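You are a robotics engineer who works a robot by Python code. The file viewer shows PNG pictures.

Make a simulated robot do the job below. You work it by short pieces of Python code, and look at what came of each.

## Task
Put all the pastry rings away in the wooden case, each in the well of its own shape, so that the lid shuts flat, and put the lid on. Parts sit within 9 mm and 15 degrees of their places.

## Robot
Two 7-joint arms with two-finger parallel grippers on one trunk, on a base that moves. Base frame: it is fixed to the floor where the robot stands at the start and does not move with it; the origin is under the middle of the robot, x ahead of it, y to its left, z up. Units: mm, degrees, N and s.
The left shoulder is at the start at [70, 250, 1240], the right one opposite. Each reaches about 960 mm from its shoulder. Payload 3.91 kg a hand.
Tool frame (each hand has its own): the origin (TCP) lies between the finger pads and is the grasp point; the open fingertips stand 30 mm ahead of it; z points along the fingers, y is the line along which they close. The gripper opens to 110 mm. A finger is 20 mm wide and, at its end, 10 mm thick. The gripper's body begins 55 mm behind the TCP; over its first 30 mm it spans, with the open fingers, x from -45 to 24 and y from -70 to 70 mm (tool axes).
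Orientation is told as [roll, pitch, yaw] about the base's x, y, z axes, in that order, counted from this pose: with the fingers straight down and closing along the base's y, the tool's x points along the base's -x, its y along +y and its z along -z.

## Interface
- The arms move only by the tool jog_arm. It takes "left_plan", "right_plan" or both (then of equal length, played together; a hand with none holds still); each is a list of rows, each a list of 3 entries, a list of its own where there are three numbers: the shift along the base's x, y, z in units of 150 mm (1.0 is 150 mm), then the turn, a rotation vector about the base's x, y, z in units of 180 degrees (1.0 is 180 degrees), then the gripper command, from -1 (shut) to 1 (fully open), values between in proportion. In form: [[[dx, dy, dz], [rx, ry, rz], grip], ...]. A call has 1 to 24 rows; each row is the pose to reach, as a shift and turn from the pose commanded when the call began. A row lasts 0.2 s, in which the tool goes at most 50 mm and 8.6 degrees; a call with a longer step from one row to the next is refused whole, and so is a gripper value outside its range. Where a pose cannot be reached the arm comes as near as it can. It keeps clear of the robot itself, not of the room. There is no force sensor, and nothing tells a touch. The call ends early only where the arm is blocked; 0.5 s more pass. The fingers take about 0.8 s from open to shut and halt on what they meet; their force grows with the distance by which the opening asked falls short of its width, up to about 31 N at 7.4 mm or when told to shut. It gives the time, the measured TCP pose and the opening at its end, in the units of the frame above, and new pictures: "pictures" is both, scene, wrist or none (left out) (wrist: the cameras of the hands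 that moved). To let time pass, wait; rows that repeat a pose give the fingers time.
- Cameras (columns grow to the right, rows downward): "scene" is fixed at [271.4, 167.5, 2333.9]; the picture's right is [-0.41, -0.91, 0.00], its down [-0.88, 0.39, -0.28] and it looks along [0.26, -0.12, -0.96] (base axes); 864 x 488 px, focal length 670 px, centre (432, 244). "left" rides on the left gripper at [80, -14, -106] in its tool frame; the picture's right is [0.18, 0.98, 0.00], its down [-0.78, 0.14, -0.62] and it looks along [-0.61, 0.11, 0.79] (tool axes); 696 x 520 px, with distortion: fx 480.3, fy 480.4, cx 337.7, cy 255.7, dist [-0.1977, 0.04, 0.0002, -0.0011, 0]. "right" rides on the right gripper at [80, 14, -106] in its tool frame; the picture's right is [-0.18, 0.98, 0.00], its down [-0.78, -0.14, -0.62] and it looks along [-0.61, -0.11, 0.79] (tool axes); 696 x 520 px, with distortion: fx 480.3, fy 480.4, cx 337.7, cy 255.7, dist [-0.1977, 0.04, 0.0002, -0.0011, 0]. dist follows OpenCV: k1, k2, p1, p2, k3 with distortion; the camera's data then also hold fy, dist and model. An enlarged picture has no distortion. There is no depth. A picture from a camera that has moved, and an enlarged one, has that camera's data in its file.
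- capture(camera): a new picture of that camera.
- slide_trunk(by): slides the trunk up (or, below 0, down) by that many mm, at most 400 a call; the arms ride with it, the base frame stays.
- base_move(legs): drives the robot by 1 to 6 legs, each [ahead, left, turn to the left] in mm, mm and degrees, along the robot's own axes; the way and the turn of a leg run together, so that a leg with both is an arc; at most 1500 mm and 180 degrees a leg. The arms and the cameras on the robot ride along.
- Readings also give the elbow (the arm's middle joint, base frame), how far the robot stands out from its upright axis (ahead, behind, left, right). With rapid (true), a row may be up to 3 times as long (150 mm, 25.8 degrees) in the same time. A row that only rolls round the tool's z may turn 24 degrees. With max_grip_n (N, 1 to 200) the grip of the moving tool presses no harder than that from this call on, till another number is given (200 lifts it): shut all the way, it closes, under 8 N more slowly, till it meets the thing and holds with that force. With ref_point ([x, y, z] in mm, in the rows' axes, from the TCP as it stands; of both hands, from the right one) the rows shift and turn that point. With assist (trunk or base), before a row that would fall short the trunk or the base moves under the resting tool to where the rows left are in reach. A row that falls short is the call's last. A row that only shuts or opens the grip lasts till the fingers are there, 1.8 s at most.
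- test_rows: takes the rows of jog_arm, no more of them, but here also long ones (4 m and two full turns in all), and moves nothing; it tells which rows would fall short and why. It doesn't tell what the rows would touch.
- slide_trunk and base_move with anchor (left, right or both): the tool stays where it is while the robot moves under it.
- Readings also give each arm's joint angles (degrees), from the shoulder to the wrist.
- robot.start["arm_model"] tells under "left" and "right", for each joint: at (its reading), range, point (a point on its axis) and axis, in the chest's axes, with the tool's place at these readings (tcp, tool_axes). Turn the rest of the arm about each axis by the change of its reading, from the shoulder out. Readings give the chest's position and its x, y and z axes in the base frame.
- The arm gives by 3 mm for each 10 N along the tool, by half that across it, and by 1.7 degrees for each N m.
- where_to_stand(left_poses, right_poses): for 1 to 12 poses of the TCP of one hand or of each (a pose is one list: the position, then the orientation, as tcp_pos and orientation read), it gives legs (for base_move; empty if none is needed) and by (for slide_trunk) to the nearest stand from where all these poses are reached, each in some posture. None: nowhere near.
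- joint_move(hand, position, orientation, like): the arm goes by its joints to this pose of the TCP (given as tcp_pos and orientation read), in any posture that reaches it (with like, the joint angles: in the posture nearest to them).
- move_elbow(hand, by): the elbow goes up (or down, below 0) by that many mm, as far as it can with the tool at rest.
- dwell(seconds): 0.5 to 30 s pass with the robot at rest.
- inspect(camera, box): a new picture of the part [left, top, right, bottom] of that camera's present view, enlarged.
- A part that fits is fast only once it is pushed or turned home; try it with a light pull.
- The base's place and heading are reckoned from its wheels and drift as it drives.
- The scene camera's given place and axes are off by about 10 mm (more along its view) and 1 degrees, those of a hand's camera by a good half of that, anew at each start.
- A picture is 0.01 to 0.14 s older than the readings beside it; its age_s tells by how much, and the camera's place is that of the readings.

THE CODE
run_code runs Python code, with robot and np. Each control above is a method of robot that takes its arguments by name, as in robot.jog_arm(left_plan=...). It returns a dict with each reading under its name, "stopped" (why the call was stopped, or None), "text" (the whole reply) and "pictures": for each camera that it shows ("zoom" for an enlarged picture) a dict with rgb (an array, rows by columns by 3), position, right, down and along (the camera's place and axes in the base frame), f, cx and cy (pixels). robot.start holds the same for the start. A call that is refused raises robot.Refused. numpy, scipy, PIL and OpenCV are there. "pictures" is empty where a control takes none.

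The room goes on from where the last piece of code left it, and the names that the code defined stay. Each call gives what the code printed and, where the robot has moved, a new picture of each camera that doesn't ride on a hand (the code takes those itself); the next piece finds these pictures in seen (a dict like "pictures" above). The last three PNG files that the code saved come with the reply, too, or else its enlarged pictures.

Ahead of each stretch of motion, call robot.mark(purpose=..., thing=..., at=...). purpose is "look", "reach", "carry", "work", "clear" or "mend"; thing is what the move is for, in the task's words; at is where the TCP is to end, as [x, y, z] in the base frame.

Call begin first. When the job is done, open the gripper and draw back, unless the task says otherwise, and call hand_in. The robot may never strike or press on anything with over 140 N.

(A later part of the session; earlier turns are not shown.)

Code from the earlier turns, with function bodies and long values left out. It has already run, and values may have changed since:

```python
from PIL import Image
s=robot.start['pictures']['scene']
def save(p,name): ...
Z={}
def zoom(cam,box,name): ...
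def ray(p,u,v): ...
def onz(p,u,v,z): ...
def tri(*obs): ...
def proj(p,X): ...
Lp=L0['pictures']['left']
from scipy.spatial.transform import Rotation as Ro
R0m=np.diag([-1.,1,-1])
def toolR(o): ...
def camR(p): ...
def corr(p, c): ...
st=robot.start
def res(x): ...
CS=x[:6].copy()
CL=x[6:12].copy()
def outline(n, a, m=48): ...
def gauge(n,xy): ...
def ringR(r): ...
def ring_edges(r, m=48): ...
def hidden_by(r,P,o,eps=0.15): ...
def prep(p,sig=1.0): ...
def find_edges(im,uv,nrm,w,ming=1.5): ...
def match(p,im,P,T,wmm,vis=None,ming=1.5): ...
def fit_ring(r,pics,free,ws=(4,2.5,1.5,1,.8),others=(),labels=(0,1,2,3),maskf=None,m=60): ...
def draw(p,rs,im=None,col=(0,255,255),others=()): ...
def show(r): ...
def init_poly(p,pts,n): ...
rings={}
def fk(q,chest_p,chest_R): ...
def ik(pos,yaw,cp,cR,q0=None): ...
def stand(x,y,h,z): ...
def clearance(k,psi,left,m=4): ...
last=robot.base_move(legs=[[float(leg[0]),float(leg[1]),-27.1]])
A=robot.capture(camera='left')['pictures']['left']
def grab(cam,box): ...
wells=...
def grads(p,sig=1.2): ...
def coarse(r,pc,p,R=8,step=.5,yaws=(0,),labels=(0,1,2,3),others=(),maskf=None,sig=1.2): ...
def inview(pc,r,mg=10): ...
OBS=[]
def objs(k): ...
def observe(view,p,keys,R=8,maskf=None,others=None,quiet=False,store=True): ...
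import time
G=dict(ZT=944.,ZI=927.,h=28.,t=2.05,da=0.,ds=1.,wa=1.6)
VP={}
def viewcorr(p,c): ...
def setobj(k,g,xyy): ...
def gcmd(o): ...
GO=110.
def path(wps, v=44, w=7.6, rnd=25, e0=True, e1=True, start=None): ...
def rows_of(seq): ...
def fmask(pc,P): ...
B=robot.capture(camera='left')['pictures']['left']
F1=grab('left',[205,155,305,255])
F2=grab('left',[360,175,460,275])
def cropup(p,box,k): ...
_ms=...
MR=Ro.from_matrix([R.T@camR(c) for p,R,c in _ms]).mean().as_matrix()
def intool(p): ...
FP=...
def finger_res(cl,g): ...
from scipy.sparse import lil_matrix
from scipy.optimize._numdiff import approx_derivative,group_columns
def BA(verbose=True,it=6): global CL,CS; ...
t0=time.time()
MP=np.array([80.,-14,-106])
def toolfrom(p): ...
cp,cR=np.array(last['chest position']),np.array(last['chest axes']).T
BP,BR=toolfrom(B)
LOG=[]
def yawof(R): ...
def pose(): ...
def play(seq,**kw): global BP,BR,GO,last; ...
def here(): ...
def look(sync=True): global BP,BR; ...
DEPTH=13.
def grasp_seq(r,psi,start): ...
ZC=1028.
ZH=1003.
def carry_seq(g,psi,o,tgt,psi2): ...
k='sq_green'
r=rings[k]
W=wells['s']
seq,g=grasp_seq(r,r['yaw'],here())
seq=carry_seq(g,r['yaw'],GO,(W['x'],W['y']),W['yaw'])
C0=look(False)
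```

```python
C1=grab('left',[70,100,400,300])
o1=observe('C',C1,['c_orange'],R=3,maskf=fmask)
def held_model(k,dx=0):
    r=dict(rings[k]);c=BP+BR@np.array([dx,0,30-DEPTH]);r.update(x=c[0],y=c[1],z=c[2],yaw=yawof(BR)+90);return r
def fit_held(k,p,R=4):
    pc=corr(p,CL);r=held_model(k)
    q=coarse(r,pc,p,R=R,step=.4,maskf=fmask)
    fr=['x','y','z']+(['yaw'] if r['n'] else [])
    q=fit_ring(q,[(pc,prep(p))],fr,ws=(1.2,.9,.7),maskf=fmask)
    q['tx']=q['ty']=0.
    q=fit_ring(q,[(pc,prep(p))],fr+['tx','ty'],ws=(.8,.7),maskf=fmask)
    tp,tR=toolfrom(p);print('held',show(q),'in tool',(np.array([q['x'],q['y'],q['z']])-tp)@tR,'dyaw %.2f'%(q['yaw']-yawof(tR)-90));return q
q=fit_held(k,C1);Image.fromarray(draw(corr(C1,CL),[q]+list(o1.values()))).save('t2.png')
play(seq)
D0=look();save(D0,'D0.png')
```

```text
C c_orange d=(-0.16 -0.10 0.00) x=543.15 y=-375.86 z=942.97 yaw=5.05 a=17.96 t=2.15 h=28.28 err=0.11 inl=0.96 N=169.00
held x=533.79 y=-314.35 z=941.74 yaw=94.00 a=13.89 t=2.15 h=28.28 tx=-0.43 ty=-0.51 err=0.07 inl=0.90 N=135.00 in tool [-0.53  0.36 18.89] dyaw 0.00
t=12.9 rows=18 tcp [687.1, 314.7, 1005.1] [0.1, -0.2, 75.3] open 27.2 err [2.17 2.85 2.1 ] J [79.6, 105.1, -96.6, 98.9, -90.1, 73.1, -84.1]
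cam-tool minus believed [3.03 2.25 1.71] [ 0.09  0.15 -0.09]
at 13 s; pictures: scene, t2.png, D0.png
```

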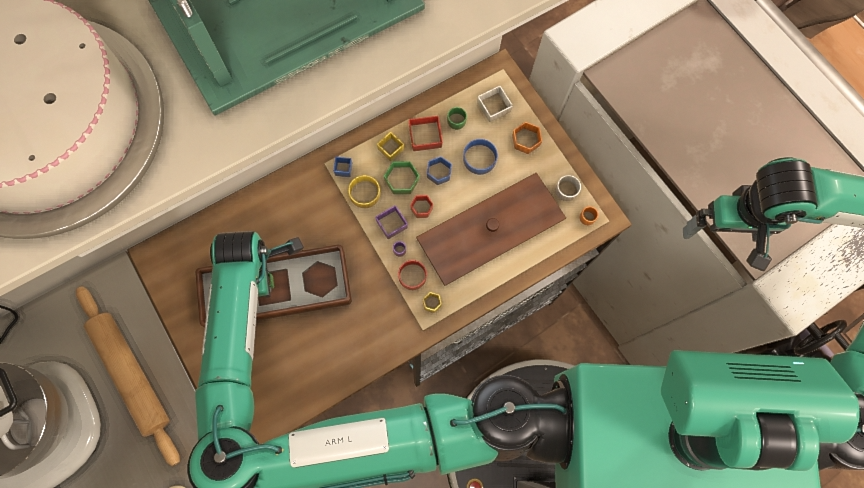

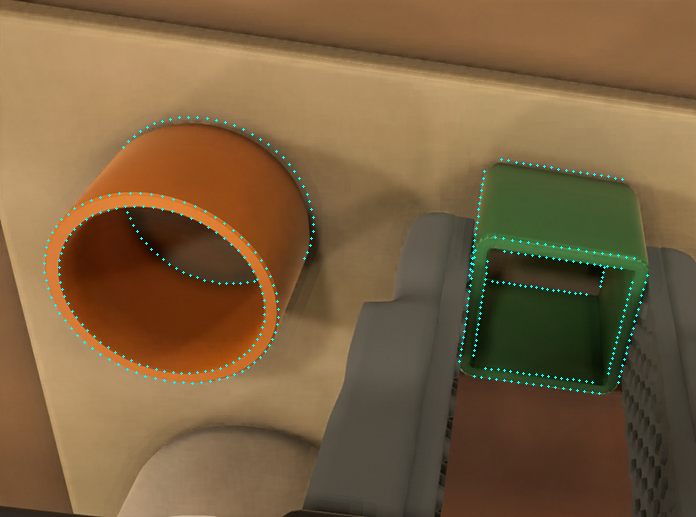

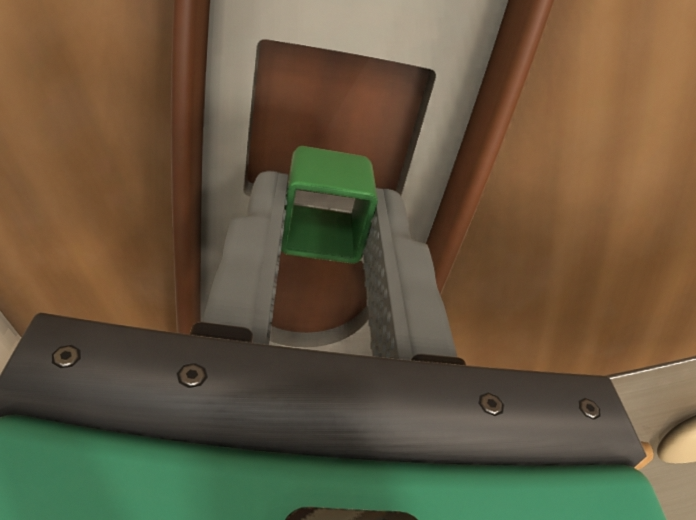

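```python
pc=corr(C1,CL);q0=fit_ring(o1['c_orange'],[(pc,prep(C1))],['x','y','z','h','t'],ws=(1.6,1.3,1,.8));print(show(q0))
D1=grab('left',[195,25,495,250]);D2=grab('left',[190,190,450,385])
q=fit_held(k,D1)
q1=fit_ring(q,[(corr(D1,CL),prep(D1))],['x','y','z','h','t','yaw'],ws=(1.3,1,.8),maskf=fmask);print(show(q1))
def solid_mask(q):
    def f(pc,P): return fmask(pc,P)&~hidden_by(q,P,pc['position'],-.6)
    return f
oD=observe('D',D1,['s'],R=8,maskf=solid_mask(q));oD2=observe('D',D2,['c'],R=8,maskf=solid_mask(q))
w1=fit_ring(oD['s'],[(corr(D1,CL),prep(D1))],['h'],ws=(1.5,1),labels=(3,),maskf=solid_mask(q));print('well depth',show(w1))
w2=fit_ring(oD2['c'],[(corr(D2,CL),prep(D2))],['h'],ws=(2,1.5,1),labels=(3,),maskf=solid_mask(q));print('well depth',show(w2))
Image.fromarray(np.hstack([draw(corr(D1,CL),[q,w1]),draw(corr(D2,CL),[w2])])).save('t2.png')
```

```text
x=544.10 y=-376.30 z=941.79 yaw=5.05 a=17.96 t=1.96 h=28.73 err=0.07 inl=0.89 N=171.00
held x=688.22 y=317.01 z=982.14 yaw=164.50 a=13.89 t=2.15 h=28.28 tx=-0.29 ty=-0.92 err=0.04 inl=0.95 N=99.00 in tool [-2.87  0.42 22.58] dyaw -0.74
x=688.03 y=317.17 z=982.13 yaw=164.62 a=13.89 t=1.94 h=28.65 tx=-0.29 ty=-0.92 err=0.07 inl=0.94 N=103.00
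D s d=(-0.27 -1.37 0.09) x=684.67 y=310.48 z=925.12 yaw=75.42 a=43.78 t=8.00 h=10.00 err=0.01 inl=1.00 N=52.00
D c d=(-0.28 -0.67 0.00) x=708.55 y=402.47 z=925.12 yaw=-3.11 a=47.54 t=8.00 h=10.00 err=0.00 inl=1.00 N=5.00
well depth x=684.67 y=310.48 z=925.12 yaw=75.42 a=43.78 t=8.00 h=9.98 err=0.12 inl=0.93 N=29.00
well depth x=708.55 y=402.47 z=925.12 yaw=-3.11 a=47.54 t=8.00 h=12.09 err=0.03 inl=1.00 N=9.00
at 13 s; pictures: t2.png
```

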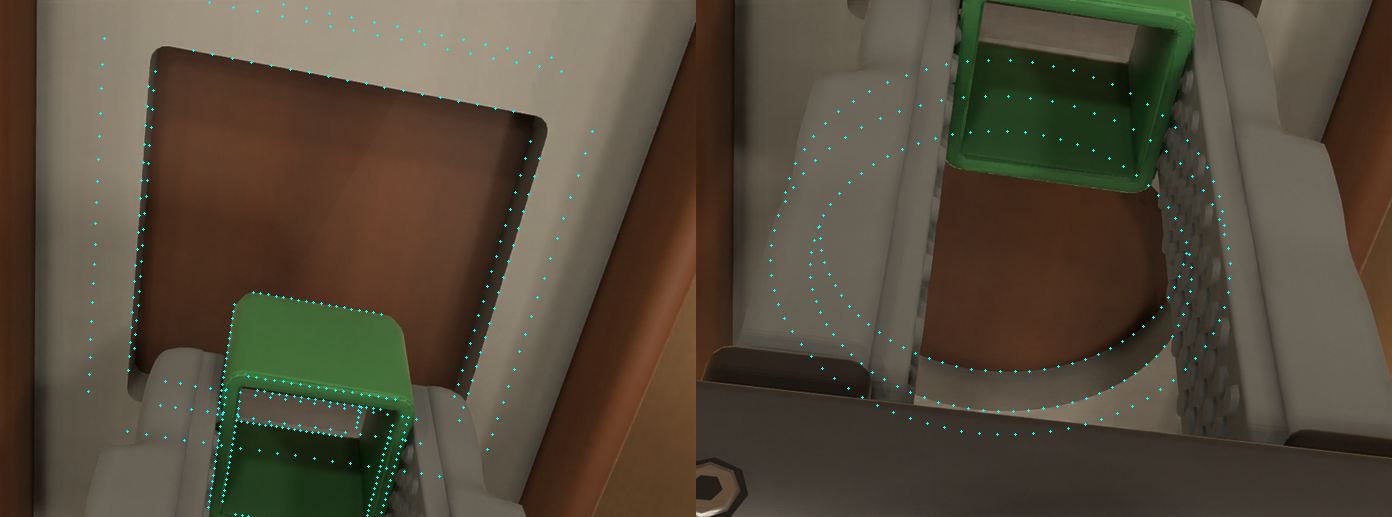

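```python
D3=grab('left',[250,138,410,272])
def held_from(k,p,ztool,x=0,y=0):
    tp,tR=toolfrom(p);r=dict(rings[k]);c=tp+tR@np.array([x,y,ztool]);r.update(x=c[0],y=c[1],z=c[2],yaw=yawof(tR)+90);return r
pc=corr(D3,CL);ims=[]
for zt in (17.7,):
    r=held_from(k,D3,zt);q=coarse(r,pc,D3,R=2,step=.2,maskf=fmask)
    q=fit_ring(q,[(pc,prep(D3,1.5))],['x','y','yaw'],ws=(.9,.7),maskf=fmask);print(show(q))
    q2=fit_ring(q,[(pc,prep(D3,1.5))],['x','y','yaw','a','t','h'],ws=(.9,.7,.6),maskf=fmask);print(show(q2))
    tp,tR=toolfrom(D3)
    for a in (q,q2): print((np.array([a['x'],a['y'],a['z']])-tp)@tR)
Image.fromarray(np.hstack([np.asarray(D3['rgb'],np.uint8),draw(pc,[q2])])).save('t2.png')
```

```text
x=687.64 y=314.06 z=987.01 yaw=165.11 a=13.89 t=2.15 h=28.28 err=0.11 inl=0.89 N=130.00
x=687.71 y=314.06 z=987.01 yaw=165.29 a=13.62 t=2.01 h=28.00 err=0.05 inl=0.96 N=135.00
[ 0.13  0.25 17.7 ]
[ 0.11  0.18 17.7 ]
at 13 s; pictures: t2.png
```

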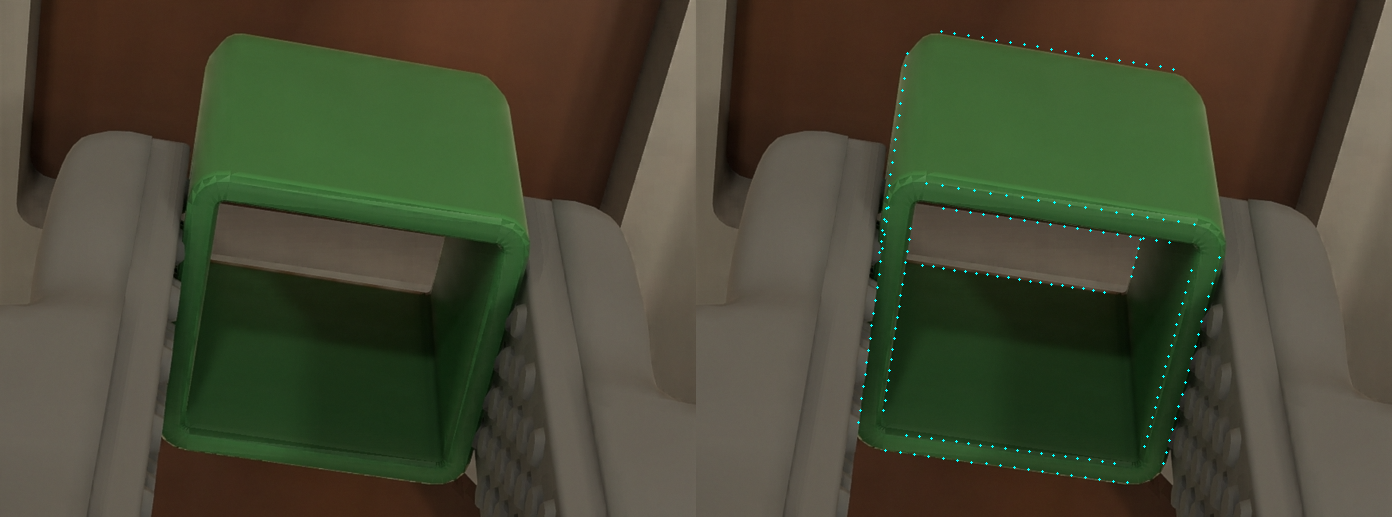

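```python
OBS[:]=[o for o in OBS if len(o[3])>20]
BA()
for w in wells.values(): w['h']=12.
for kk in ['s','h','c','sq_blue']: print(kk,show(objs(kk)))
def measure_held(k,p,zt,R=3,quiet=False):
    pc=corr(p,CL);r=held_from(k,p,zt);r['a']-=.1;r['t']=2.03;r['h']=28.05
    q=coarse(r,pc,p,R=R,step=.3,maskf=fmask,sig=1.5)
    q=fit_ring(q,[(pc,prep(p,1.5))],['x','y']+(['yaw'] if r['n'] else []),ws=(.9,.7,.6),maskf=fmask)
    tp,tR=toolfrom(p);q['tool']=(np.array([q['x'],q['y'],q['z']])-tp)@tR;q['dyaw']=q['yaw']-yawof(tR)-90
    if not quiet: print('held',show(q),'in tool',q['tool'],'dyaw %.2f'%q['dyaw'])
    return q
def measure_well(k,p,maskf,R=4,others=()):
    pc=corr(p,CL);w=wells[k]
    q=coarse(w,pc,p,R=R,step=.3,labels=(1,),maskf=maskf,others=others)
    q=fit_ring(q,[(pc,prep(p))],['x','y']+(['yaw'] if w['n'] else []),ws=(1,.8,.7),labels=(1,),maskf=maskf,others=others,m=120)
    print('well',k,'d=(%.2f %.2f %.2f)'%(q['x']-w['x'],q['y']-w['y'],q['yaw']-w['yaw']),show(q));return q
zt=toolfrom(C1)[0][2]+VP['C'][2]-G['ZT'];print('zt',zt)
q=measure_held('sq_green',D3,zt);wq=measure_well('s',D1,solid_mask(q))
```

```text
med 0.08800395098842219 prior 31.754239216531147 2
CS [ 3.65  1.03 15.59 -0.07  1.39  0.52]
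CL [ 0.93 -2.37 -6.51  0.2   0.81  0.33] [0.23 0.35 0.68 0.07 0.07 0.06]
{'ZT': (943.333, 0.79), 'ZI': (926.048, 0.93), 'h': (28.228, 0.08), 't': (2.14, 0.02), 'da': (-0.178, 0.05), 'ds': (1.002, 0.0), 'wa': (1.524, 0.06), 'fw': (9.903, 0.12), 'fe': (0.54, 0.18), 'fe2': (3.808, 0.2), 'fz': (29.814, 0.4), 'fw2': (10.002, 0.17)}
A [-0.3  -0.12  0.08 -0.01  0.01 -0.03]
B [ 0.07 -0.08  0.09 -0.02 -0.   -0.02]
C [ 0.23  0.    0.1  -0.01 -0.02  0.01]
D [ 0.01  0.19 -0.18  0.01 -0.   -0.  ]
L0 [-1.85  2.61 -1.02  0.08  0.    0.1 ]
fingers [ 0.68  0.25  0.69 -0.45 -0.33 -0.11 -0.46  0.31  0.07 -3.4  -0.85  1.62 -0.17  1.06  0.62  0.38  0.06 -0.13 -0.22 -0.06  0.44  0.09  0.51  0.04
  0.01 -0.23]
s x=684.68 y=310.26 z=926.05 yaw=75.32 a=43.43 t=8.00 h=12.00 err=0.02 inl=1.00 N=125.00
h x=659.31 y=213.45 z=926.05 yaw=75.29 a=43.43 t=8.00 h=12.00 err=0.01 inl=1.00 N=125.00
c x=708.55 y=401.29 z=926.05 yaw=-3.42 a=47.43 t=8.00 h=12.00 err=0.03 inl=0.99 N=94.00
sq_blue x=873.52 y=68.80 z=943.33 yaw=-30.07 a=17.86 t=2.14 h=28.23 err=0.11 inl=0.90 N=180.00
zt 17.388415258717828
held x=687.60 y=313.89 z=987.32 yaw=164.87 a=13.75 t=2.03 h=28.05 err=0.13 inl=0.87 N=131.00 in tool [ 0.3   0.24 17.39] dyaw -0.37
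well s d=(-0.00 -0.20 0.04) x=684.68 y=310.06 z=926.05 yaw=75.36 a=43.43 t=8.00 h=12.00 err=0.09 inl=1.00 N=100.00
at 13 s; pictures: none, as the robot has not moved
```

```python
def wrap(a,n): 
    if n==0: return 0.
    s=360/n;return (a+s/2)%s-s/2
def place(k,q,tx,ty,tyaw,gap=.5,opn=7):
    floor=G['ZI']-12;dz=floor+gap-(q['z']-q['h']);dyaw=wrap(tyaw-q['yaw'],q['n'])
    Rz=Ro.from_euler('z',dyaw,degrees=True).as_matrix();off=Rz@(np.array([q['x'],q['y'],q['z']])-BP)
    end=np.array([tx,ty,q['z']+dz])-off;Rt=Rz@BR
    print('shift',end-BP,'dyaw %.2f'%dyaw)
    o=GO;fr=[.11,.25,.46,.72,.92,1.]
    seq=[(np.array([end[0],end[1],BP[2]+dz*f_]),Rt,o) for f_ in fr]+[(end,Rt,2*rings[k]['a']+opn)]
    play(seq)
robot.mark(purpose='carry',thing='small green square ring',at=[684.7,310.1,959.5])
place('sq_green',q,wq['x'],wq['y'],wq['yaw'])
E0=look();save(E0,'E0.png')
nest={'s':[],'h':[],'c':[]}
def placed_model(k,w):
    r=dict(rings[k]);r['a']-=.1;r.update(x=w['x'],y=w['y'],yaw=w['yaw'],z=G['ZI']-12+28.05,h=28.05,t=2.03);return r
E1=grab('left',[170,50,500,300]);pc=corr(E1,CL)
pr=coarse(placed_model('sq_green',wq),pc,E1,R=3,step=.3,maskf=fmask);pr=fit_ring(pr,[(pc,prep(E1))],['x','y','yaw'],ws=(.9,.7),maskf=fmask);print(show(pr))
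oE=observe('E',E1,['s'],R=2,maskf=solid_mask(pr))
Image.fromarray(draw(pc,[pr,oE['s']])).save('t2.png')
```

```text
shift [ -2.92  -3.82 -44.72] dyaw 0.49
t=14.6 rows=7 tcp [683.5, 311.3, 959.2] [-0.2, 0.0, 75.8] open 35.0 err [-1.54  1.03 -0.79] J [79.1, 103.3, -103.0, 98.0, -90.9, 65.9, -82.6]
cam-tool minus believed [-1.41  1.07 -0.99] [-0.17 -0.28  0.04]
x=684.18 y=310.37 z=942.10 yaw=75.36 a=13.75 t=2.03 h=28.05 err=0.11 inl=0.95 N=170.00
E s d=(-0.28 1.00 0.10) x=684.40 y=311.26 z=926.05 yaw=75.42 a=43.43 t=8.00 h=12.00 err=0.00 inl=1.00 N=46.00
at 15 s; pictures: scene, E0.png, t2.png
```

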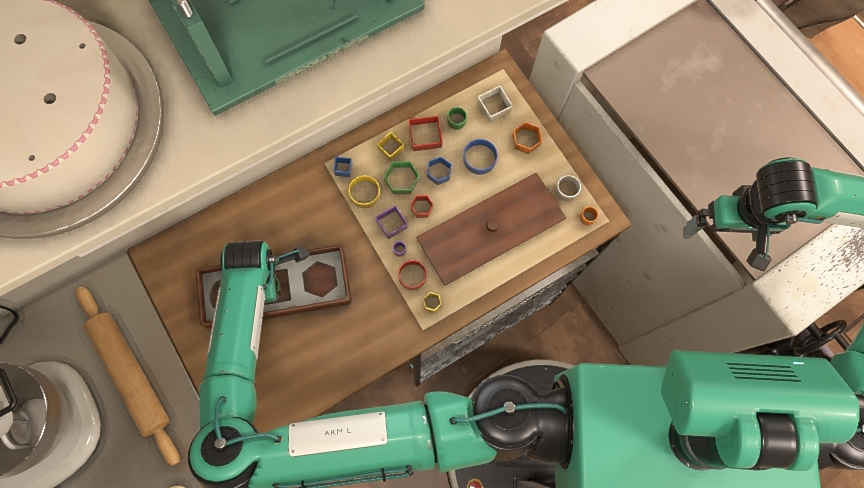

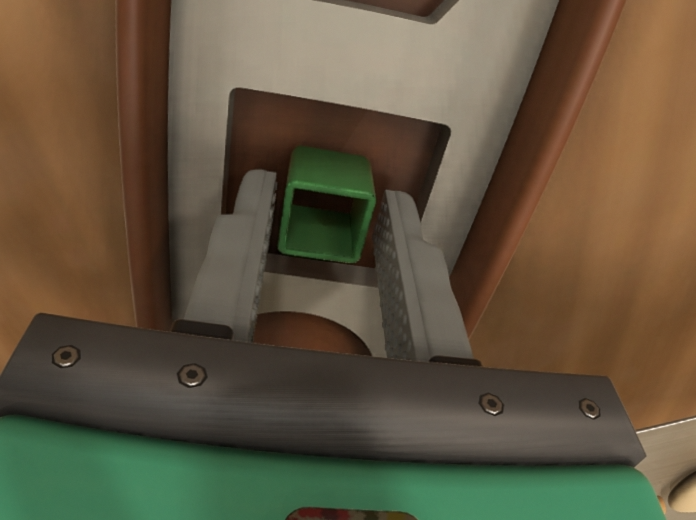

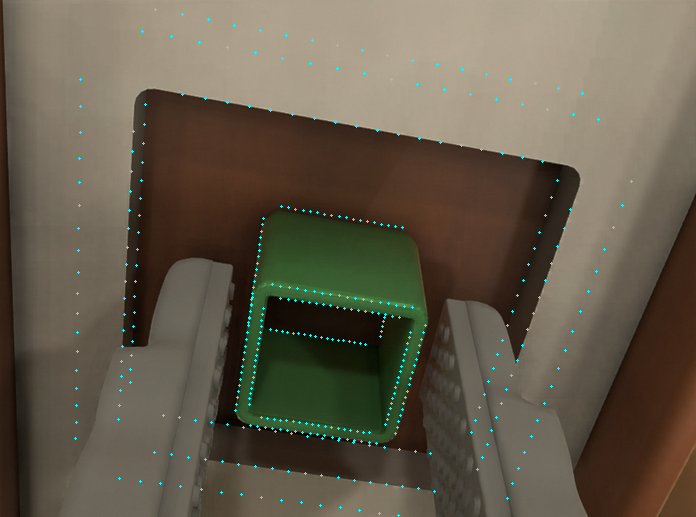

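```python
pr['x']-=oE['s']['x']-wells['s']['x'];pr['y']-=oE['s']['y']-wells['s']['y'];nest['s'].append(pr);done=['sq_green']
NAME={'sq':'square','c':'round','h':'hexagonal'}
def nm(k): a,b=k.split('_');return '%s %s ring'%(b,NAME[a])
ZP=998.
def goto_ring(k,psi,marg=6.5):
    r=rings[k]
    if r['n']: psi=psi+wrap(r['yaw']+90-psi,r['n'])
    o=2*r['a']+2*marg;y0=yawof(BR)
    robot.mark(purpose='clear',thing=nm(done[-1]),at=[float(BP[0]),float(BP[1]),1020.])
    robot.mark(purpose='reach',thing=nm(k),at=[r['x'],r['y'],G['ZT']+17])
    up=BP+[0,0,14]
    seq=[(up,y0,GO)]+path([([BP[0],BP[1],1022],y0,GO,32),([r['x'],r['y'],1022],psi,o),([r['x'],r['y'],ZP],psi,o,26)],start=(up,y0,GO),rnd=24,v=46,e0=False)
    t=robot.test_rows(left_plan=rows_of(seq[:24]))['text']
    if 'every row' not in t: print(t);raise RuntimeError('reach')
    play(seq);return psi
def box_of(pc,r,mg=25):
    uv=proj(pc,ring_edges(r,24)[0]);lo=uv.min(0)-mg;hi=uv.max(0)+mg
    return [max(lo[0],0),max(lo[1],0),min(hi[0],695),min(hi[1],519)]
nv=0
def see_ring(k):
    global nv
    p0=look();r=rings[k];p=grab('left',box_of(corr(p0,CL),r));nv+=1
    oth=[rings[j] for j in rings if j not in done and j!=k and np.hypot(rings[j]['x']-r['x'],rings[j]['y']-r['y'])<110]
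    o=observe('V%d'%nv,p,[k],R=4,maskf=fmask,others=oth)[k]
    o['a']=r['a'];return o,p,p0
psi=goto_ring('sq_blue',60)
o,p,p0=see_ring('sq_blue');Image.fromarray(np.hstack([np.asarray(p0['rgb'],np.uint8)[:517],draw(corr(p,CL),[o])])).save('t2.png')
```

```text
t=17.3 rows=11 tcp [873.7, 68.4, 998.2] [0.0, -0.2, 60.1] open 49.1 err [ 0.18 -0.4   0.2 ] J [79.9, 65.8, -90.5, 75.3, -91.8, 79.5, -83.2]
cam-tool minus believed [ 1.43 -2.27 -0.18] [0.12 0.09 0.12]
V1 sq_blue d=(1.33 -0.31 0.04) x=874.85 y=68.48 z=943.33 yaw=-30.04 a=17.84 t=2.14 h=28.23 err=0.11 inl=0.96 N=173.00
at 17 s; pictures: scene, t2.png
```

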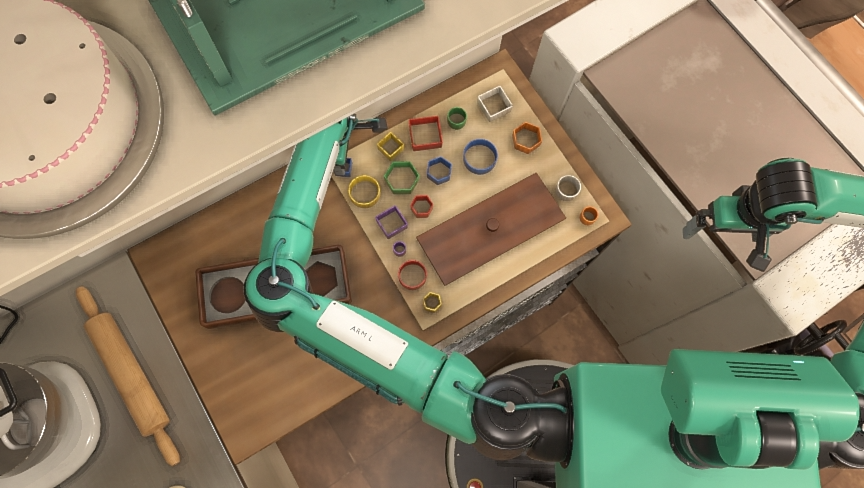

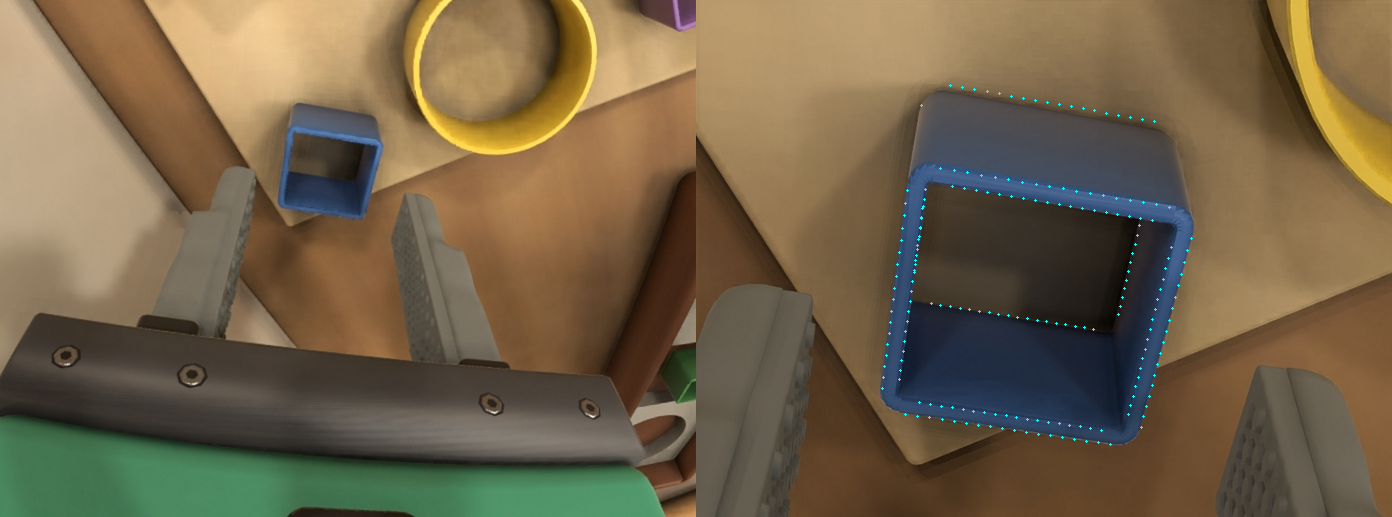

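```python
pc=corr(p0,CL);Ac=corr(A,CL)
print('table back edge',[onz(pc,u,v,910) for u,v in [(35,0),(190,205),(292,343)]],[onz(Ac,u,v,910) for u,v in [(245,280),(450,213),(690,133)]])
sc_=corr(s,CS)
for z in (1500,1600,1700): print('shelf edge if z=',z,[onz(sc_,u,v,z) for u,v in [(0,290),(300,140),(560,8)]])
S1=grab('scene',[280,60,440,190]);S2=grab('scene',[440,0,600,110]);Image.fromarray(np.hstack([S1['rgb'],S2['rgb']]).astype(np.uint8)).save('t.png')
Rr=robot.capture(camera='right')['pictures']['right'];save(Rr,'R1.png')
print(last['left_elbow'],last['stands out'])
```

```text
table back edge [array([964.32, -35.97, 910.  ]), array([949.9 ,  76.64, 910.  ]), array([941.45, 185.31, 910.  ])] [array([1004.68, -401.41,  910.  ]), array([ 982.52, -152.77,  910.  ]), array([954.6 , 129.06, 910.  ])]
shelf edge if z= 1500 [array([ 651.73,  554.07, 1500.  ]), array([ 686.56,  144.25, 1500.  ]), array([ 724.4 , -268.29, 1500.  ])]
shelf edge if z= 1600 [array([ 605.47,  506.27, 1600.  ]), array([ 636.04,  146.51, 1600.  ]), array([ 669.26, -215.63, 1600.  ])]
shelf edge if z= 1700 [array([ 559.21,  458.47, 1700.  ]), array([ 585.53,  148.77, 1700.  ]), array([ 614.13, -162.97, 1700.  ])]
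[566.5, 268.4, 1260.8] [673.0, 290.0, 674.0, 562.0]
at 17 s; pictures: t.png, R1.png
```

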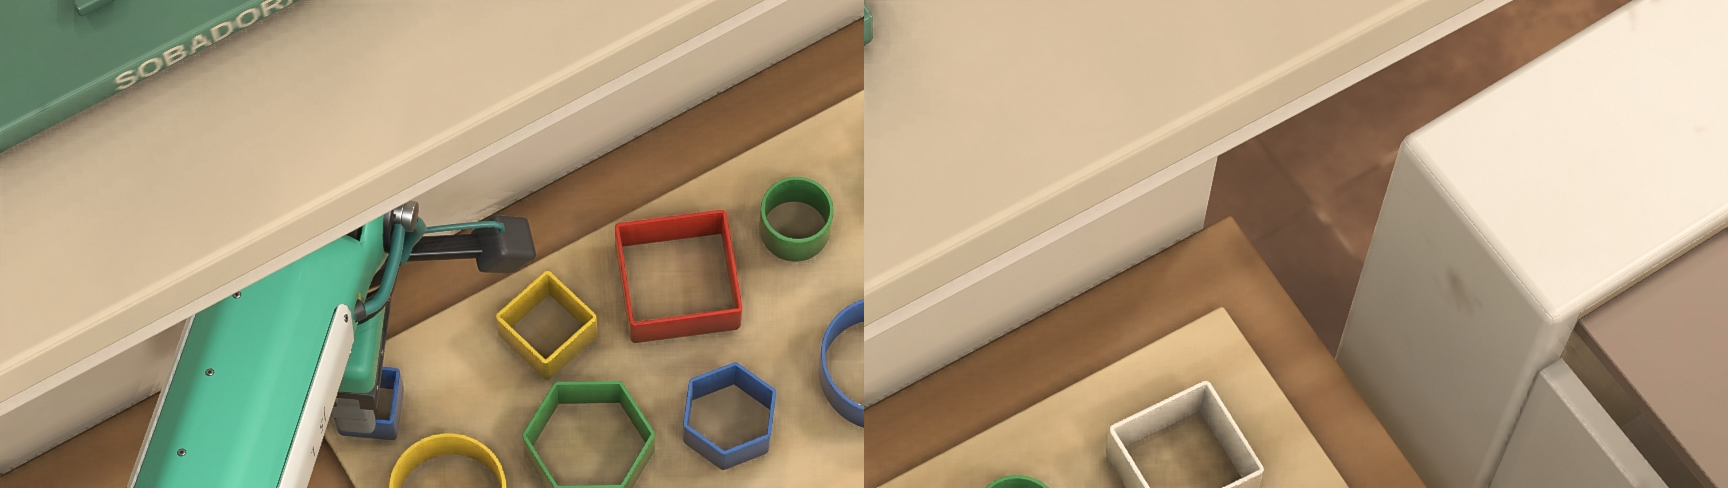

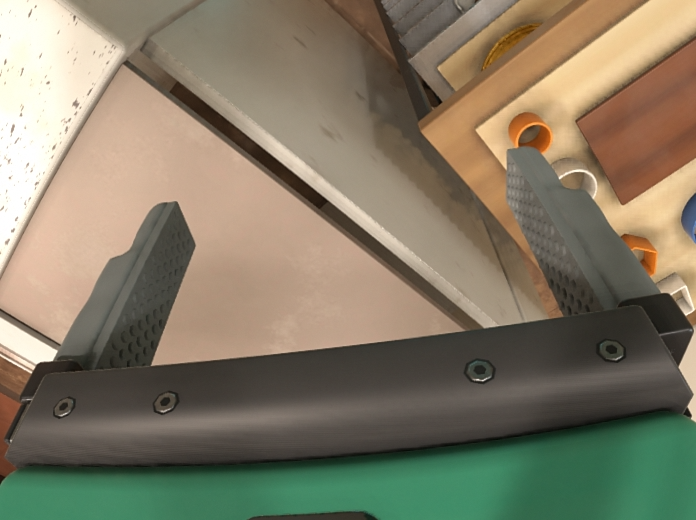

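```python
S2c=corr(S2,CS)
def vline(p,pts):
    o=p['position'];d=np.mean([ray(p,u,v)[1][:2]/np.linalg.norm(ray(p,u,v)[1][:2]) for u,v in pts],0);print([np.degrees(np.arctan2(*ray(p,u,v)[1][1::-1])) for u,v in pts]);return o[:2],d
im=cropup(A,(215,260,295,350),8);Image.fromarray(im).save('t.png')
o1_,d1=vline(S2c,[(341,230),(353,158)]);o2_,d2=vline(Ac,[(254,280),(244,338)])
t=np.linalg.solve(np.c_[d1,-d2],o2_-o1_);print(o1_+t[0]*d1)
print(onz(S2c,341,231,910),onz(S2c,366,216,910))
Wz=grab('left',[0,60,260,340]);save(Wz,'w.png')
```

```text
[np.float64(-37.10902076078621), np.float64(-37.007243706366395)]
[np.float64(-30.63141990993143), np.float64(-30.56467028632551)]
[ 999.95 -386.16]
[1000.99 -388.1   910.  ] [1003.66 -404.6   910.  ]
at 17 s; pictures: t.png, w.png
```

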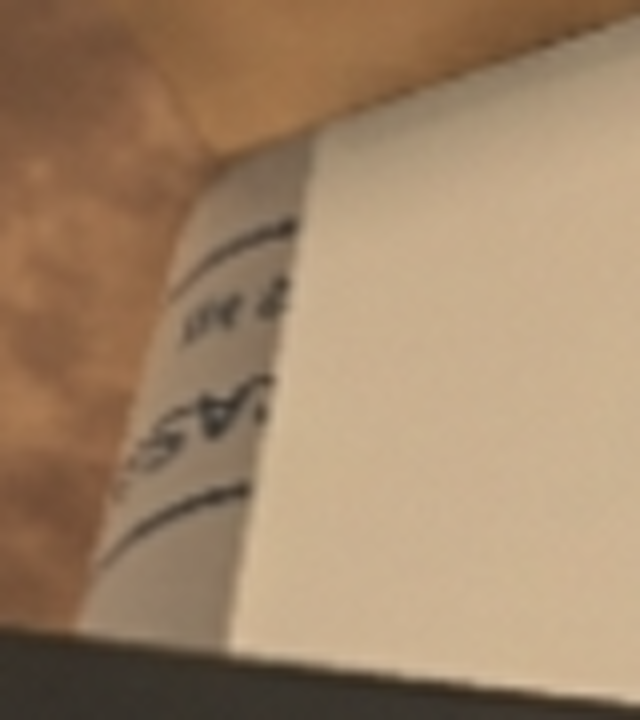

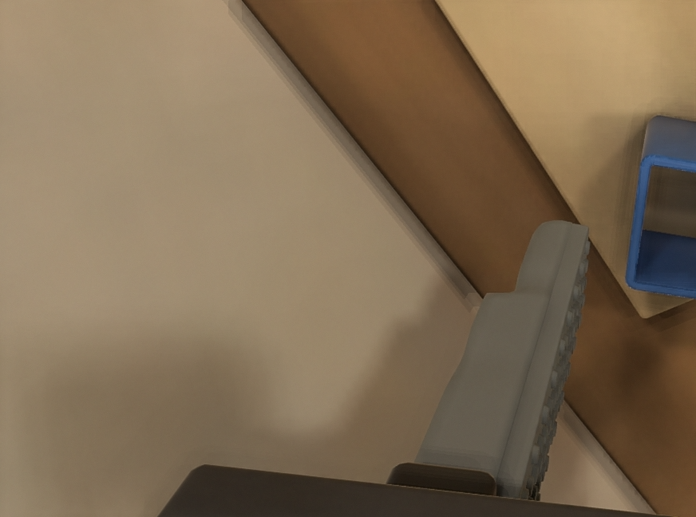

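```python
ZH=996.;ZC=1026.
def target(sh,wt=.6):
    # aim between the well's centre and the outermost placed ring
    w=wells[sh];return w['x'],w['y'],w['yaw']
def pick(k,o,psi,off=(0,0)):
    global nv
    if o['n']: psi=psi+wrap(o['yaw']+90-psi,o['n'])
    r=dict(o);d=toolR([0,0,psi])@np.array([off[0],off[1],0]);r['x']+=d[0];r['y']+=d[1]
    g=np.array([r['x'],r['y'],r['z']+30-DEPTH]);h=BP[2]-g[2]
    seq=[(np.array([g[0],g[1],g[2]+h*f_]),psi,GO) for f_ in (.72,.3,.06,0)]+[(g,psi,2*r['a']-5)]
    play(seq)
    p=look();zt=BP[2]-G['ZT']
    if abs(last['left_opening']-2*r['a']+.6)>1.6: raise RuntimeError('odd width')
    return zt,p
def carry(k,psi2):
    sh=k[0];w=wells[sh]
    if w['n']: psi2=psi2+wrap(w['yaw']+90-psi2,w['n'])
    robot.mark(purpose='carry',thing=nm(k),at=[w['x'],w['y'],G['ZI']-12+45.5])
    y0=yawof(BR);o=GO;t=np.array([w['x'],w['y'],ZH])-toolR([0,0,psi2])@np.array([HX,0,0])
    up=BP+[0,0,12]
    seq=[(up,y0,o)]+path([([BP[0],BP[1],ZC],y0,o,32),([t[0],t[1],ZC],psi2,o),(t,psi2,o,20)],start=(up,y0,o),rnd=24,v=46,e0=False)
    tt=robot.test_rows(left_plan=rows_of(seq[:24]))['text']
    if 'every row' not in tt: print(tt);raise RuntimeError('reach')
    play(seq)
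def hover_measure(k,zt):
    sh=k[0];p0=look();pc=corr(p0,CL)
    ph=grab('left',box_of(pc,held_from(k,p0,zt),18));q=measure_held(k,ph,zt)
    w=dict(wells[sh]);w['a']-=6;w['h']=1;pw=grab('left',box_of(pc,w,14));pcw=corr(pw,CL)
    wq=measure_well(sh,pw,solid_mask(q),others=nest[sh][-1:]);inn=None
    d=np.array([wq['x']-wells[sh]['x'],wq['y']-wells[sh]['y']])
    if nest[sh]:
        i0=dict(nest[sh][-1]);i0['x']+=d[0];i0['y']+=d[1]
        mk=lambda pc,P:solid_mask(q)(pc,P)&~hidden_by(wq,P,pc['position'])
        inn=fit_ring(i0,[(pcw,prep(pw))],['x','y']+(['yaw'] if i0['n'] else []),ws=(1,.8,.7),maskf=mk,others=nest[sh][-2:-1],m=120)
        print('inner: expected-well (%.2f %.2f) seen-well (%.2f %.2f)'%(i0['x']-wq['x'],i0['y']-wq['y'],inn['x']-wq['x'],inn['y']-wq['y']),show(inn))
    print('held-well (%.2f %.2f) dyaw %.2f bottom above inner top %.1f'%(q['x']-wq['x'],q['y']-wq['y'],wrap(q['yaw']-wq['yaw'],q['n']),q['z']-28-(G['ZI']+16)))
    im=draw(pcw,[wq],others=[q]);
    if inn: im=draw(pcw,[inn],im,col=(255,0,255),others=[q])
    Image.fromarray(np.hstack([draw(corr(ph,CL),[q]),im])).save('t2.png')
    return q,wq,inn
k='sq_blue';zt,pg=pick(k,o,psi,off=(2,2))
qg=measure_held(k,grab('left',box_of(corr(pg,CL),held_from(k,pg,zt),18)),zt);HX=qg['tool'][0]
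carry(k,75);q,wq,inn=hover_measure(k,zt)
```

```text
t=19.2 rows=5 tcp [873.0, 67.9, 961.2] [-0.3, -0.2, 60.1] open 35.1 err [0.88 0.15 0.87] J [76.3, 65.0, -90.9, 74.2, -92.2, 75.1, -83.4]
cam-tool minus believed [-0.51  0.94  1.15] [-0.2 -0.3  0.2]
held x=872.97 y=71.44 z=943.33 yaw=150.18 a=17.76 t=2.03 h=28.05 err=0.15 inl=0.88 N=138.00 in tool [-3.07  0.31 18.15] dyaw 0.02
t=21.9 rows=11 tcp [684.6, 308.2, 996.3] [0.3, -0.4, 75.2] open 35.1 err [0.69 0.91 0.3 ] J [80.3, 104.9, -98.1, 100.1, -91.0, 72.5, -82.6]
cam-tool minus believed [-0.75 -0.64  1.24] [ 0.33  0.33 -0.02]
held x=683.58 y=310.14 z=979.09 yaw=165.20 a=17.76 t=2.03 h=28.05 err=0.12 inl=0.90 N=141.00 in tool [-3.41  0.35 18.17] dyaw -0.10
well s d=(-1.15 0.15 0.13) x=683.53 y=310.41 z=926.05 yaw=75.45 a=43.43 t=8.00 h=12.00 err=0.03 inl=0.75 N=73.00
inner: expected-well (-0.22 -0.89) seen-well (-0.13 -0.31) x=683.41 y=310.09 z=942.10 yaw=75.61 a=13.75 t=2.03 h=28.05 err=0.06 inl=0.95 N=128.00
held-well (0.05 -0.27) dyaw -0.25 bottom above inner top 9.0
at 22 s; pictures: scene, t2.png
```

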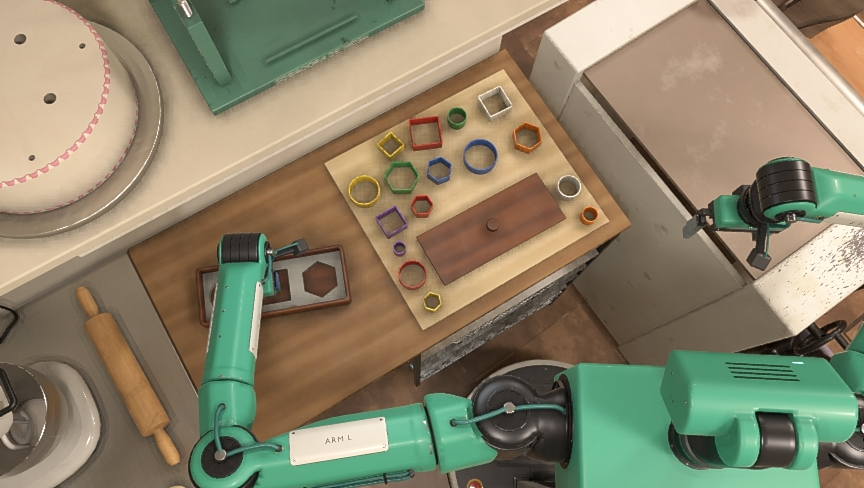

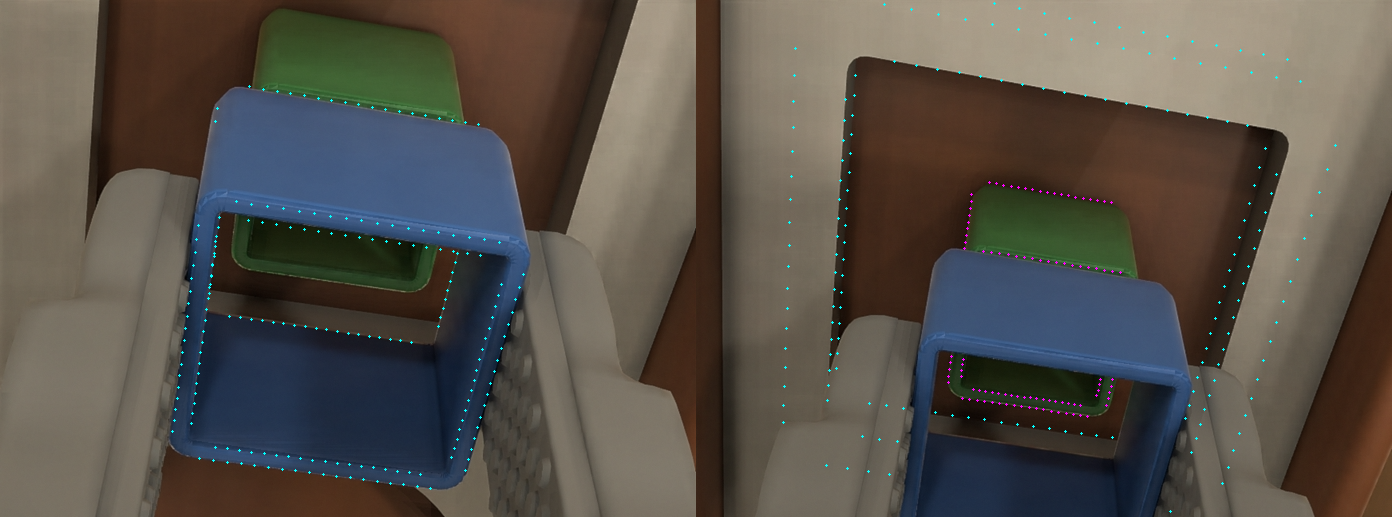

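```python
p0=robot.capture(camera='left')['pictures']['left'];pc=corr(p0,CL)
for rep in range(2):
    ph=grab('left',box_of(pc,q,18+10*rep));pch=corr(ph,CL)
    for lab in ((0,1,2,3),(0,1)):
        q3=fit_ring(q,[(pch,prep(ph,1.5))],['x','y','z','yaw'],ws=(.7,.6,.5),maskf=fmask,m=120,labels=lab);print(show(q3),(np.array([q3['x'],q3['y'],q3['z']])-BP)@BR)
w=dict(wells['s']);w['a']-=6;w['h']=1;pw=grab('left',box_of(pc,w,14));pcw=corr(pw,CL)
w3=fit_ring(wq,[(pcw,prep(pw))],['x','y','z','yaw'],ws=(.8,.6,.5),labels=(1,),maskf=solid_mask(q),others=nest['s'],m=120);print(show(w3))
for nm_,pp,ww in (('D',D1,wells['s']),('E',E1,oE['s'])):
    w4=fit_ring(ww,[(corr(pp,CL),prep(pp))],['x','y','z','yaw'],ws=(.8,.6,.5),labels=(1,),maskf=lambda pc,P:((P[:,1]-310)*.967+(P[:,0]-684)*.25<15),m=120);print(nm_,show(w4))
```

```text
x=683.60 y=310.25 z=978.95 yaw=165.26 a=17.76 t=2.03 h=28.05 err=0.10 inl=0.89 N=276.00 [-3.52  0.36 18.3 ]
x=683.26 y=308.85 z=980.68 yaw=164.87 a=17.76 t=2.03 h=28.05 err=0.06 inl=0.99 N=187.00 [-2.08  0.34 16.57]
x=683.62 y=310.32 z=978.86 yaw=165.23 a=17.76 t=2.03 h=28.05 err=0.08 inl=0.90 N=273.00 [-3.59  0.35 18.4 ]
x=683.26 y=308.90 z=980.63 yaw=164.96 a=17.76 t=2.03 h=28.05 err=0.07 inl=0.97 N=188.00 [-2.13  0.35 16.62]
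x=683.27 y=309.95 z=927.72 yaw=75.47 a=43.43 t=8.00 h=12.00 err=0.00 inl=1.00 N=73.00
D x=684.66 y=309.87 z=926.70 yaw=75.40 a=43.43 t=8.00 h=12.00 err=0.00 inl=1.00 N=80.00
E x=684.40 y=311.25 z=926.07 yaw=75.43 a=43.43 t=8.00 h=12.00 err=0.00 inl=1.00 N=72.00
at 22 s; pictures: 096_zoom.png, 097_zoom.png, 098_zoom.png
```

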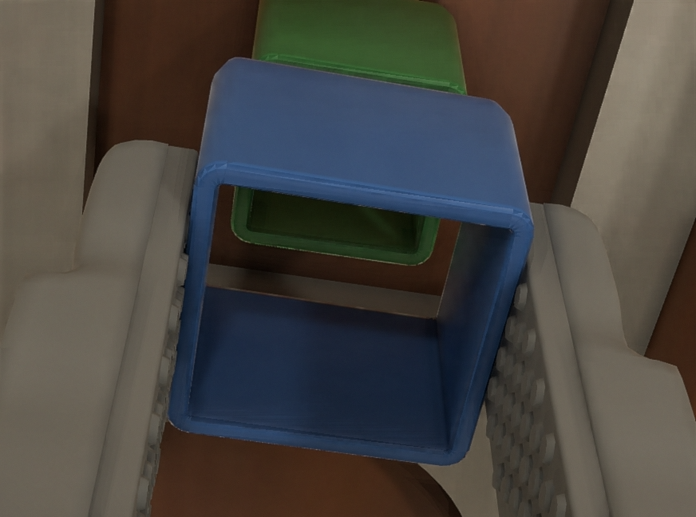

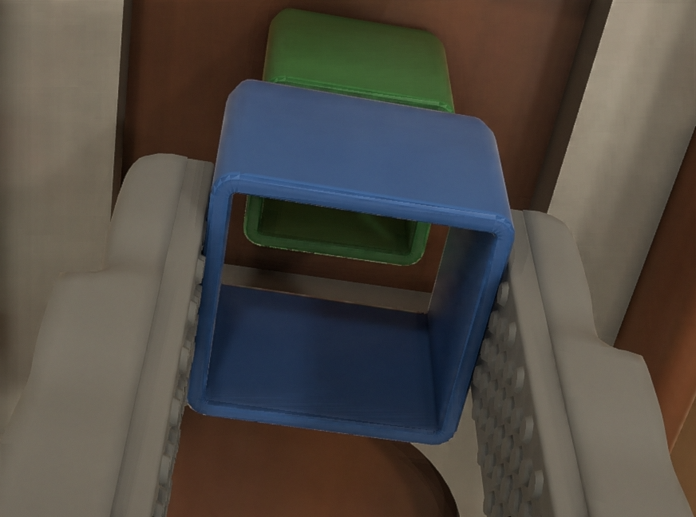

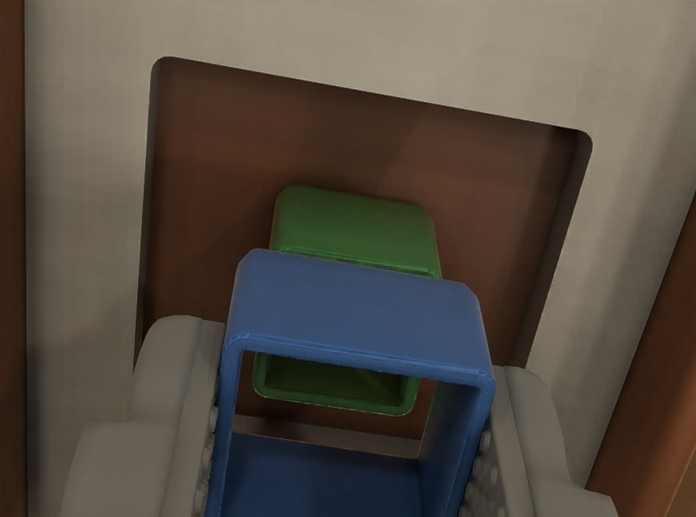

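```python
def measure_held2(k,p,zt,R=3.5):
    pc=corr(p,CL);r=held_from(k,p,zt,x=HX);r['a']-=.1;r['t']=2.03;r['h']=28.05;im=prep(p,1.5);fr=['x','y']+(['yaw'] if r['n'] else [])
    q=coarse(r,pc,p,R=R,step=.3,maskf=fmask,sig=1.5)
    q=fit_ring(q,[(pc,im)],fr,ws=(.9,.7),maskf=fmask,labels=(0,1),m=120)
    q2=fit_ring(q,[(pc,im)],fr+['z'],ws=(.7,.6,.5),maskf=fmask,labels=(0,1),m=120)
    tp,tR=toolfrom(p);z2=q['z']-q2['z']+zt;wt=.5 if r['a']<24 else .65
    dz=(q2['z']-q['z'])*wt;o=pc['position'];c=np.array([q2['x'],q2['y'],q2['z']]);c=o+(c-o)*(q['z']+dz-o[2])/(c[2]-o[2])
    q=dict(q2,x=c[0],y=c[1],z=c[2]);q=fit_ring(q,[(pc,im)],fr,ws=(.6,.5),maskf=fmask,labels=(0,1),m=120)
    q['tool']=(np.array([q['x'],q['y'],q['z']])-tp)@tR;q['dyaw']=wrap(q['yaw']-yawof(tR)-90,q['n'])
    print('held zt prior %.1f size %.1f tool'%(zt,z2),q['tool'],'dyaw %.2f err %.2f inl %.2f N %d'%(q['dyaw'],q['err'],q['inl'],q['N']));return q
def measure_nest(sh,p0,q):
    pc=corr(p0,CL);w=dict(wells[sh]);w['a']-=6;w['h']=1;pw=grab('left',box_of(pc,w,14));pcw=corr(pw,CL);w=wells[sh]
    mk0=solid_mask(q) if q else fmask;fr=['x','y']+(['yaw'] if w['n'] else []);oth=nest[sh][-1:]
    wq=coarse(w,pcw,pw,R=4,step=.3,labels=(1,),maskf=mk0,others=oth)
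    wq=fit_ring(wq,[(pcw,prep(pw))],fr,ws=(1,.8),labels=(1,),maskf=mk0,others=oth,m=120)
    wq=fit_ring(wq,[(pcw,prep(pw))],fr+['z'],ws=(.8,.6,.5),labels=(1,),maskf=mk0,others=oth,m=120)
    print('well d=(%.2f %.2f %.2f; %.2f) err %.2f inl %.2f N %d'%(wq['x']-w['x'],wq['y']-w['y'],wq['z']-w['z'],wq['yaw']-w['yaw'],wq['err'],wq['inl'],wq['N']));inn=None
    if nest[sh]:
        i0=dict(nest[sh][-1]);i0['x']+=wq['x']-w['x'];i0['y']+=wq['y']-w['y'];i0['z']=wq['z']+16.05
        mk=lambda pc,P:mk0(pc,P)&~hidden_by(wq,P,pc['position'])
        inn=coarse(i0,pcw,pw,R=1.2,step=.2,maskf=mk,labels=(0,1,2))
        inn=fit_ring(inn,[(pcw,prep(pw))],fr,ws=(.8,.7,.6),maskf=mk,m=120,labels=(0,1))
        print('inner-well expected (%.2f %.2f) seen (%.2f %.2f) dyaw %.2f err %.2f inl %.2f N %d'%(i0['x']-wq['x'],i0['y']-wq['y'],inn['x']-wq['x'],inn['y']-wq['y'],wrap(inn['yaw']-wq['yaw'],w['n']),inn['err'],inn['inl'],inn['N']))
    return wq,inn,pw
def hover_measure(k,zt):
    sh=k[0];p0=look();pc=corr(p0,CL)
    ph=grab('left',box_of(pc,held_from(k,p0,zt,x=HX),20));q=measure_held2(k,ph,zt)
    wq,inn,pw=measure_nest(sh,p0,q);pcw=corr(pw,CL)
    print('held-well (%.2f %.2f) dyaw %.2f bottom above inner top %.1f'%(q['x']-wq['x'],q['y']-wq['y'],wrap(q['yaw']-wq['yaw'],q['n']),q['z']-28-(wq['z']+16)))
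    im=draw(pcw,[wq],others=[q])
    if inn: im=draw(pcw,[inn],im,col=(255,0,255),others=[q])
    Image.fromarray(np.hstack([draw(corr(ph,CL),[q]),im])).save('t2.png')
    return q,wq,inn
def lower(k,q,wq,inn,wi=.5,gap=.6):
    t=np.array([wq['x'],wq['y']]);ty=wq['yaw']
    if inn: t=t+wi*(np.array([inn['x'],inn['y']])-t);ty+=wi*wrap(inn['yaw']-ty,q['n'])
    dz=wq['z']-12+gap-(q['z']-q['h']);dyaw=wrap(ty-q['yaw'],q['n'])
    Rz=Ro.from_euler('z',dyaw,degrees=True).as_matrix();off=Rz@(np.array([q['x'],q['y'],q['z']])-BP)
    end=np.array([t[0],t[1],q['z']+dz])-off;Rt=Rz@BR
    print('shift',end-BP,'dyaw %.2f'%dyaw)
    play([(np.array([end[0],end[1],BP[2]+dz*f_]),Rt,GO) for f_ in (.08,.22,.42,.7,.92,1.)])
def check_down(k,q):
    global HX
    sh=k[0];p0=look();pc=corr(p0,CL);zt=q['tool'][2]
    ph=grab('left',box_of(pc,held_from(k,p0,zt,x=HX),20));q2=measure_held2(k,ph,zt,R=2)
    sv=nest[sh];nest[sh]=[];wq,_,pw=measure_nest(sh,p0,q2);nest[sh]=sv
    print('slip',q2['tool']-q['tool'],'held-well (%.2f %.2f) dyaw %.2f bottom over floor %.1f'%(q2['x']-wq['x'],q2['y']-wq['y'],wrap(q2['yaw']-wq['yaw'],q['n']),q2['z']-28.05-wq['z']+12))
    Image.fromarray(np.hstack([np.asarray(p0['rgb'],np.uint8)[:517],draw(corr(pw,CL),[q2,wq],others=[q2])])).save('t3.png')
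    w=wells[sh];pr={a:b for a,b in q2.items() if a[0]!='_'};pr.update(x=w['x']+q2['x']-wq['x'],y=w['y']+q2['y']-wq['y'],z=w['z']+16.05)
    return pr,q2
q,wq,inn=hover_measure(k,17.5)
lower(k,q,wq,inn);pr,q2=check_down(k,q)
```

```text
cam-tool minus believed [0. 0. 0.] [0. 0. 0.]
held zt prior 17.5 size 16.6 tool [-2.43  0.38 17.05] dyaw -0.20 err 0.09 inl 0.99 N 187
well d=(-1.41 -0.31 1.67; 0.15) err 0.00 inl 1.00 N 73
inner-well expected (-0.22 -0.89) seen (-0.43 -0.80) dyaw -0.12 err 0.04 inl 0.99 N 87
held-well (0.04 -0.75) dyaw -0.37 bottom above inner top 8.5
shift [ -0.24   0.35 -35.83] dyaw 0.31
t=23.3 rows=6 tcp [683.5, 306.8, 959.6] [0.3, -0.4, 75.2] open 35.1 err [ 0.58 -0.2  -1.81] J [77.8, 103.0, -101.6, 98.5, -91.2, 66.5, -82.3]
cam-tool minus believed [ 0.24 -0.39 -1.36] [-0.02 -0.27 -0.38]
held zt prior 17.0 size 15.7 tool [-1.82  1.87 16.38] dyaw 0.54 err 0.09 inl 0.95 N 168
well d=(-0.67 -0.19 0.67; 0.19) err 0.01 inl 1.00 N 84
slip [ 0.62  1.49 -0.67] held-well (-2.22 -1.14) dyaw 0.26 bottom over floor 0.9
at 23 s; pictures: scene, t2.png, t3.png
```

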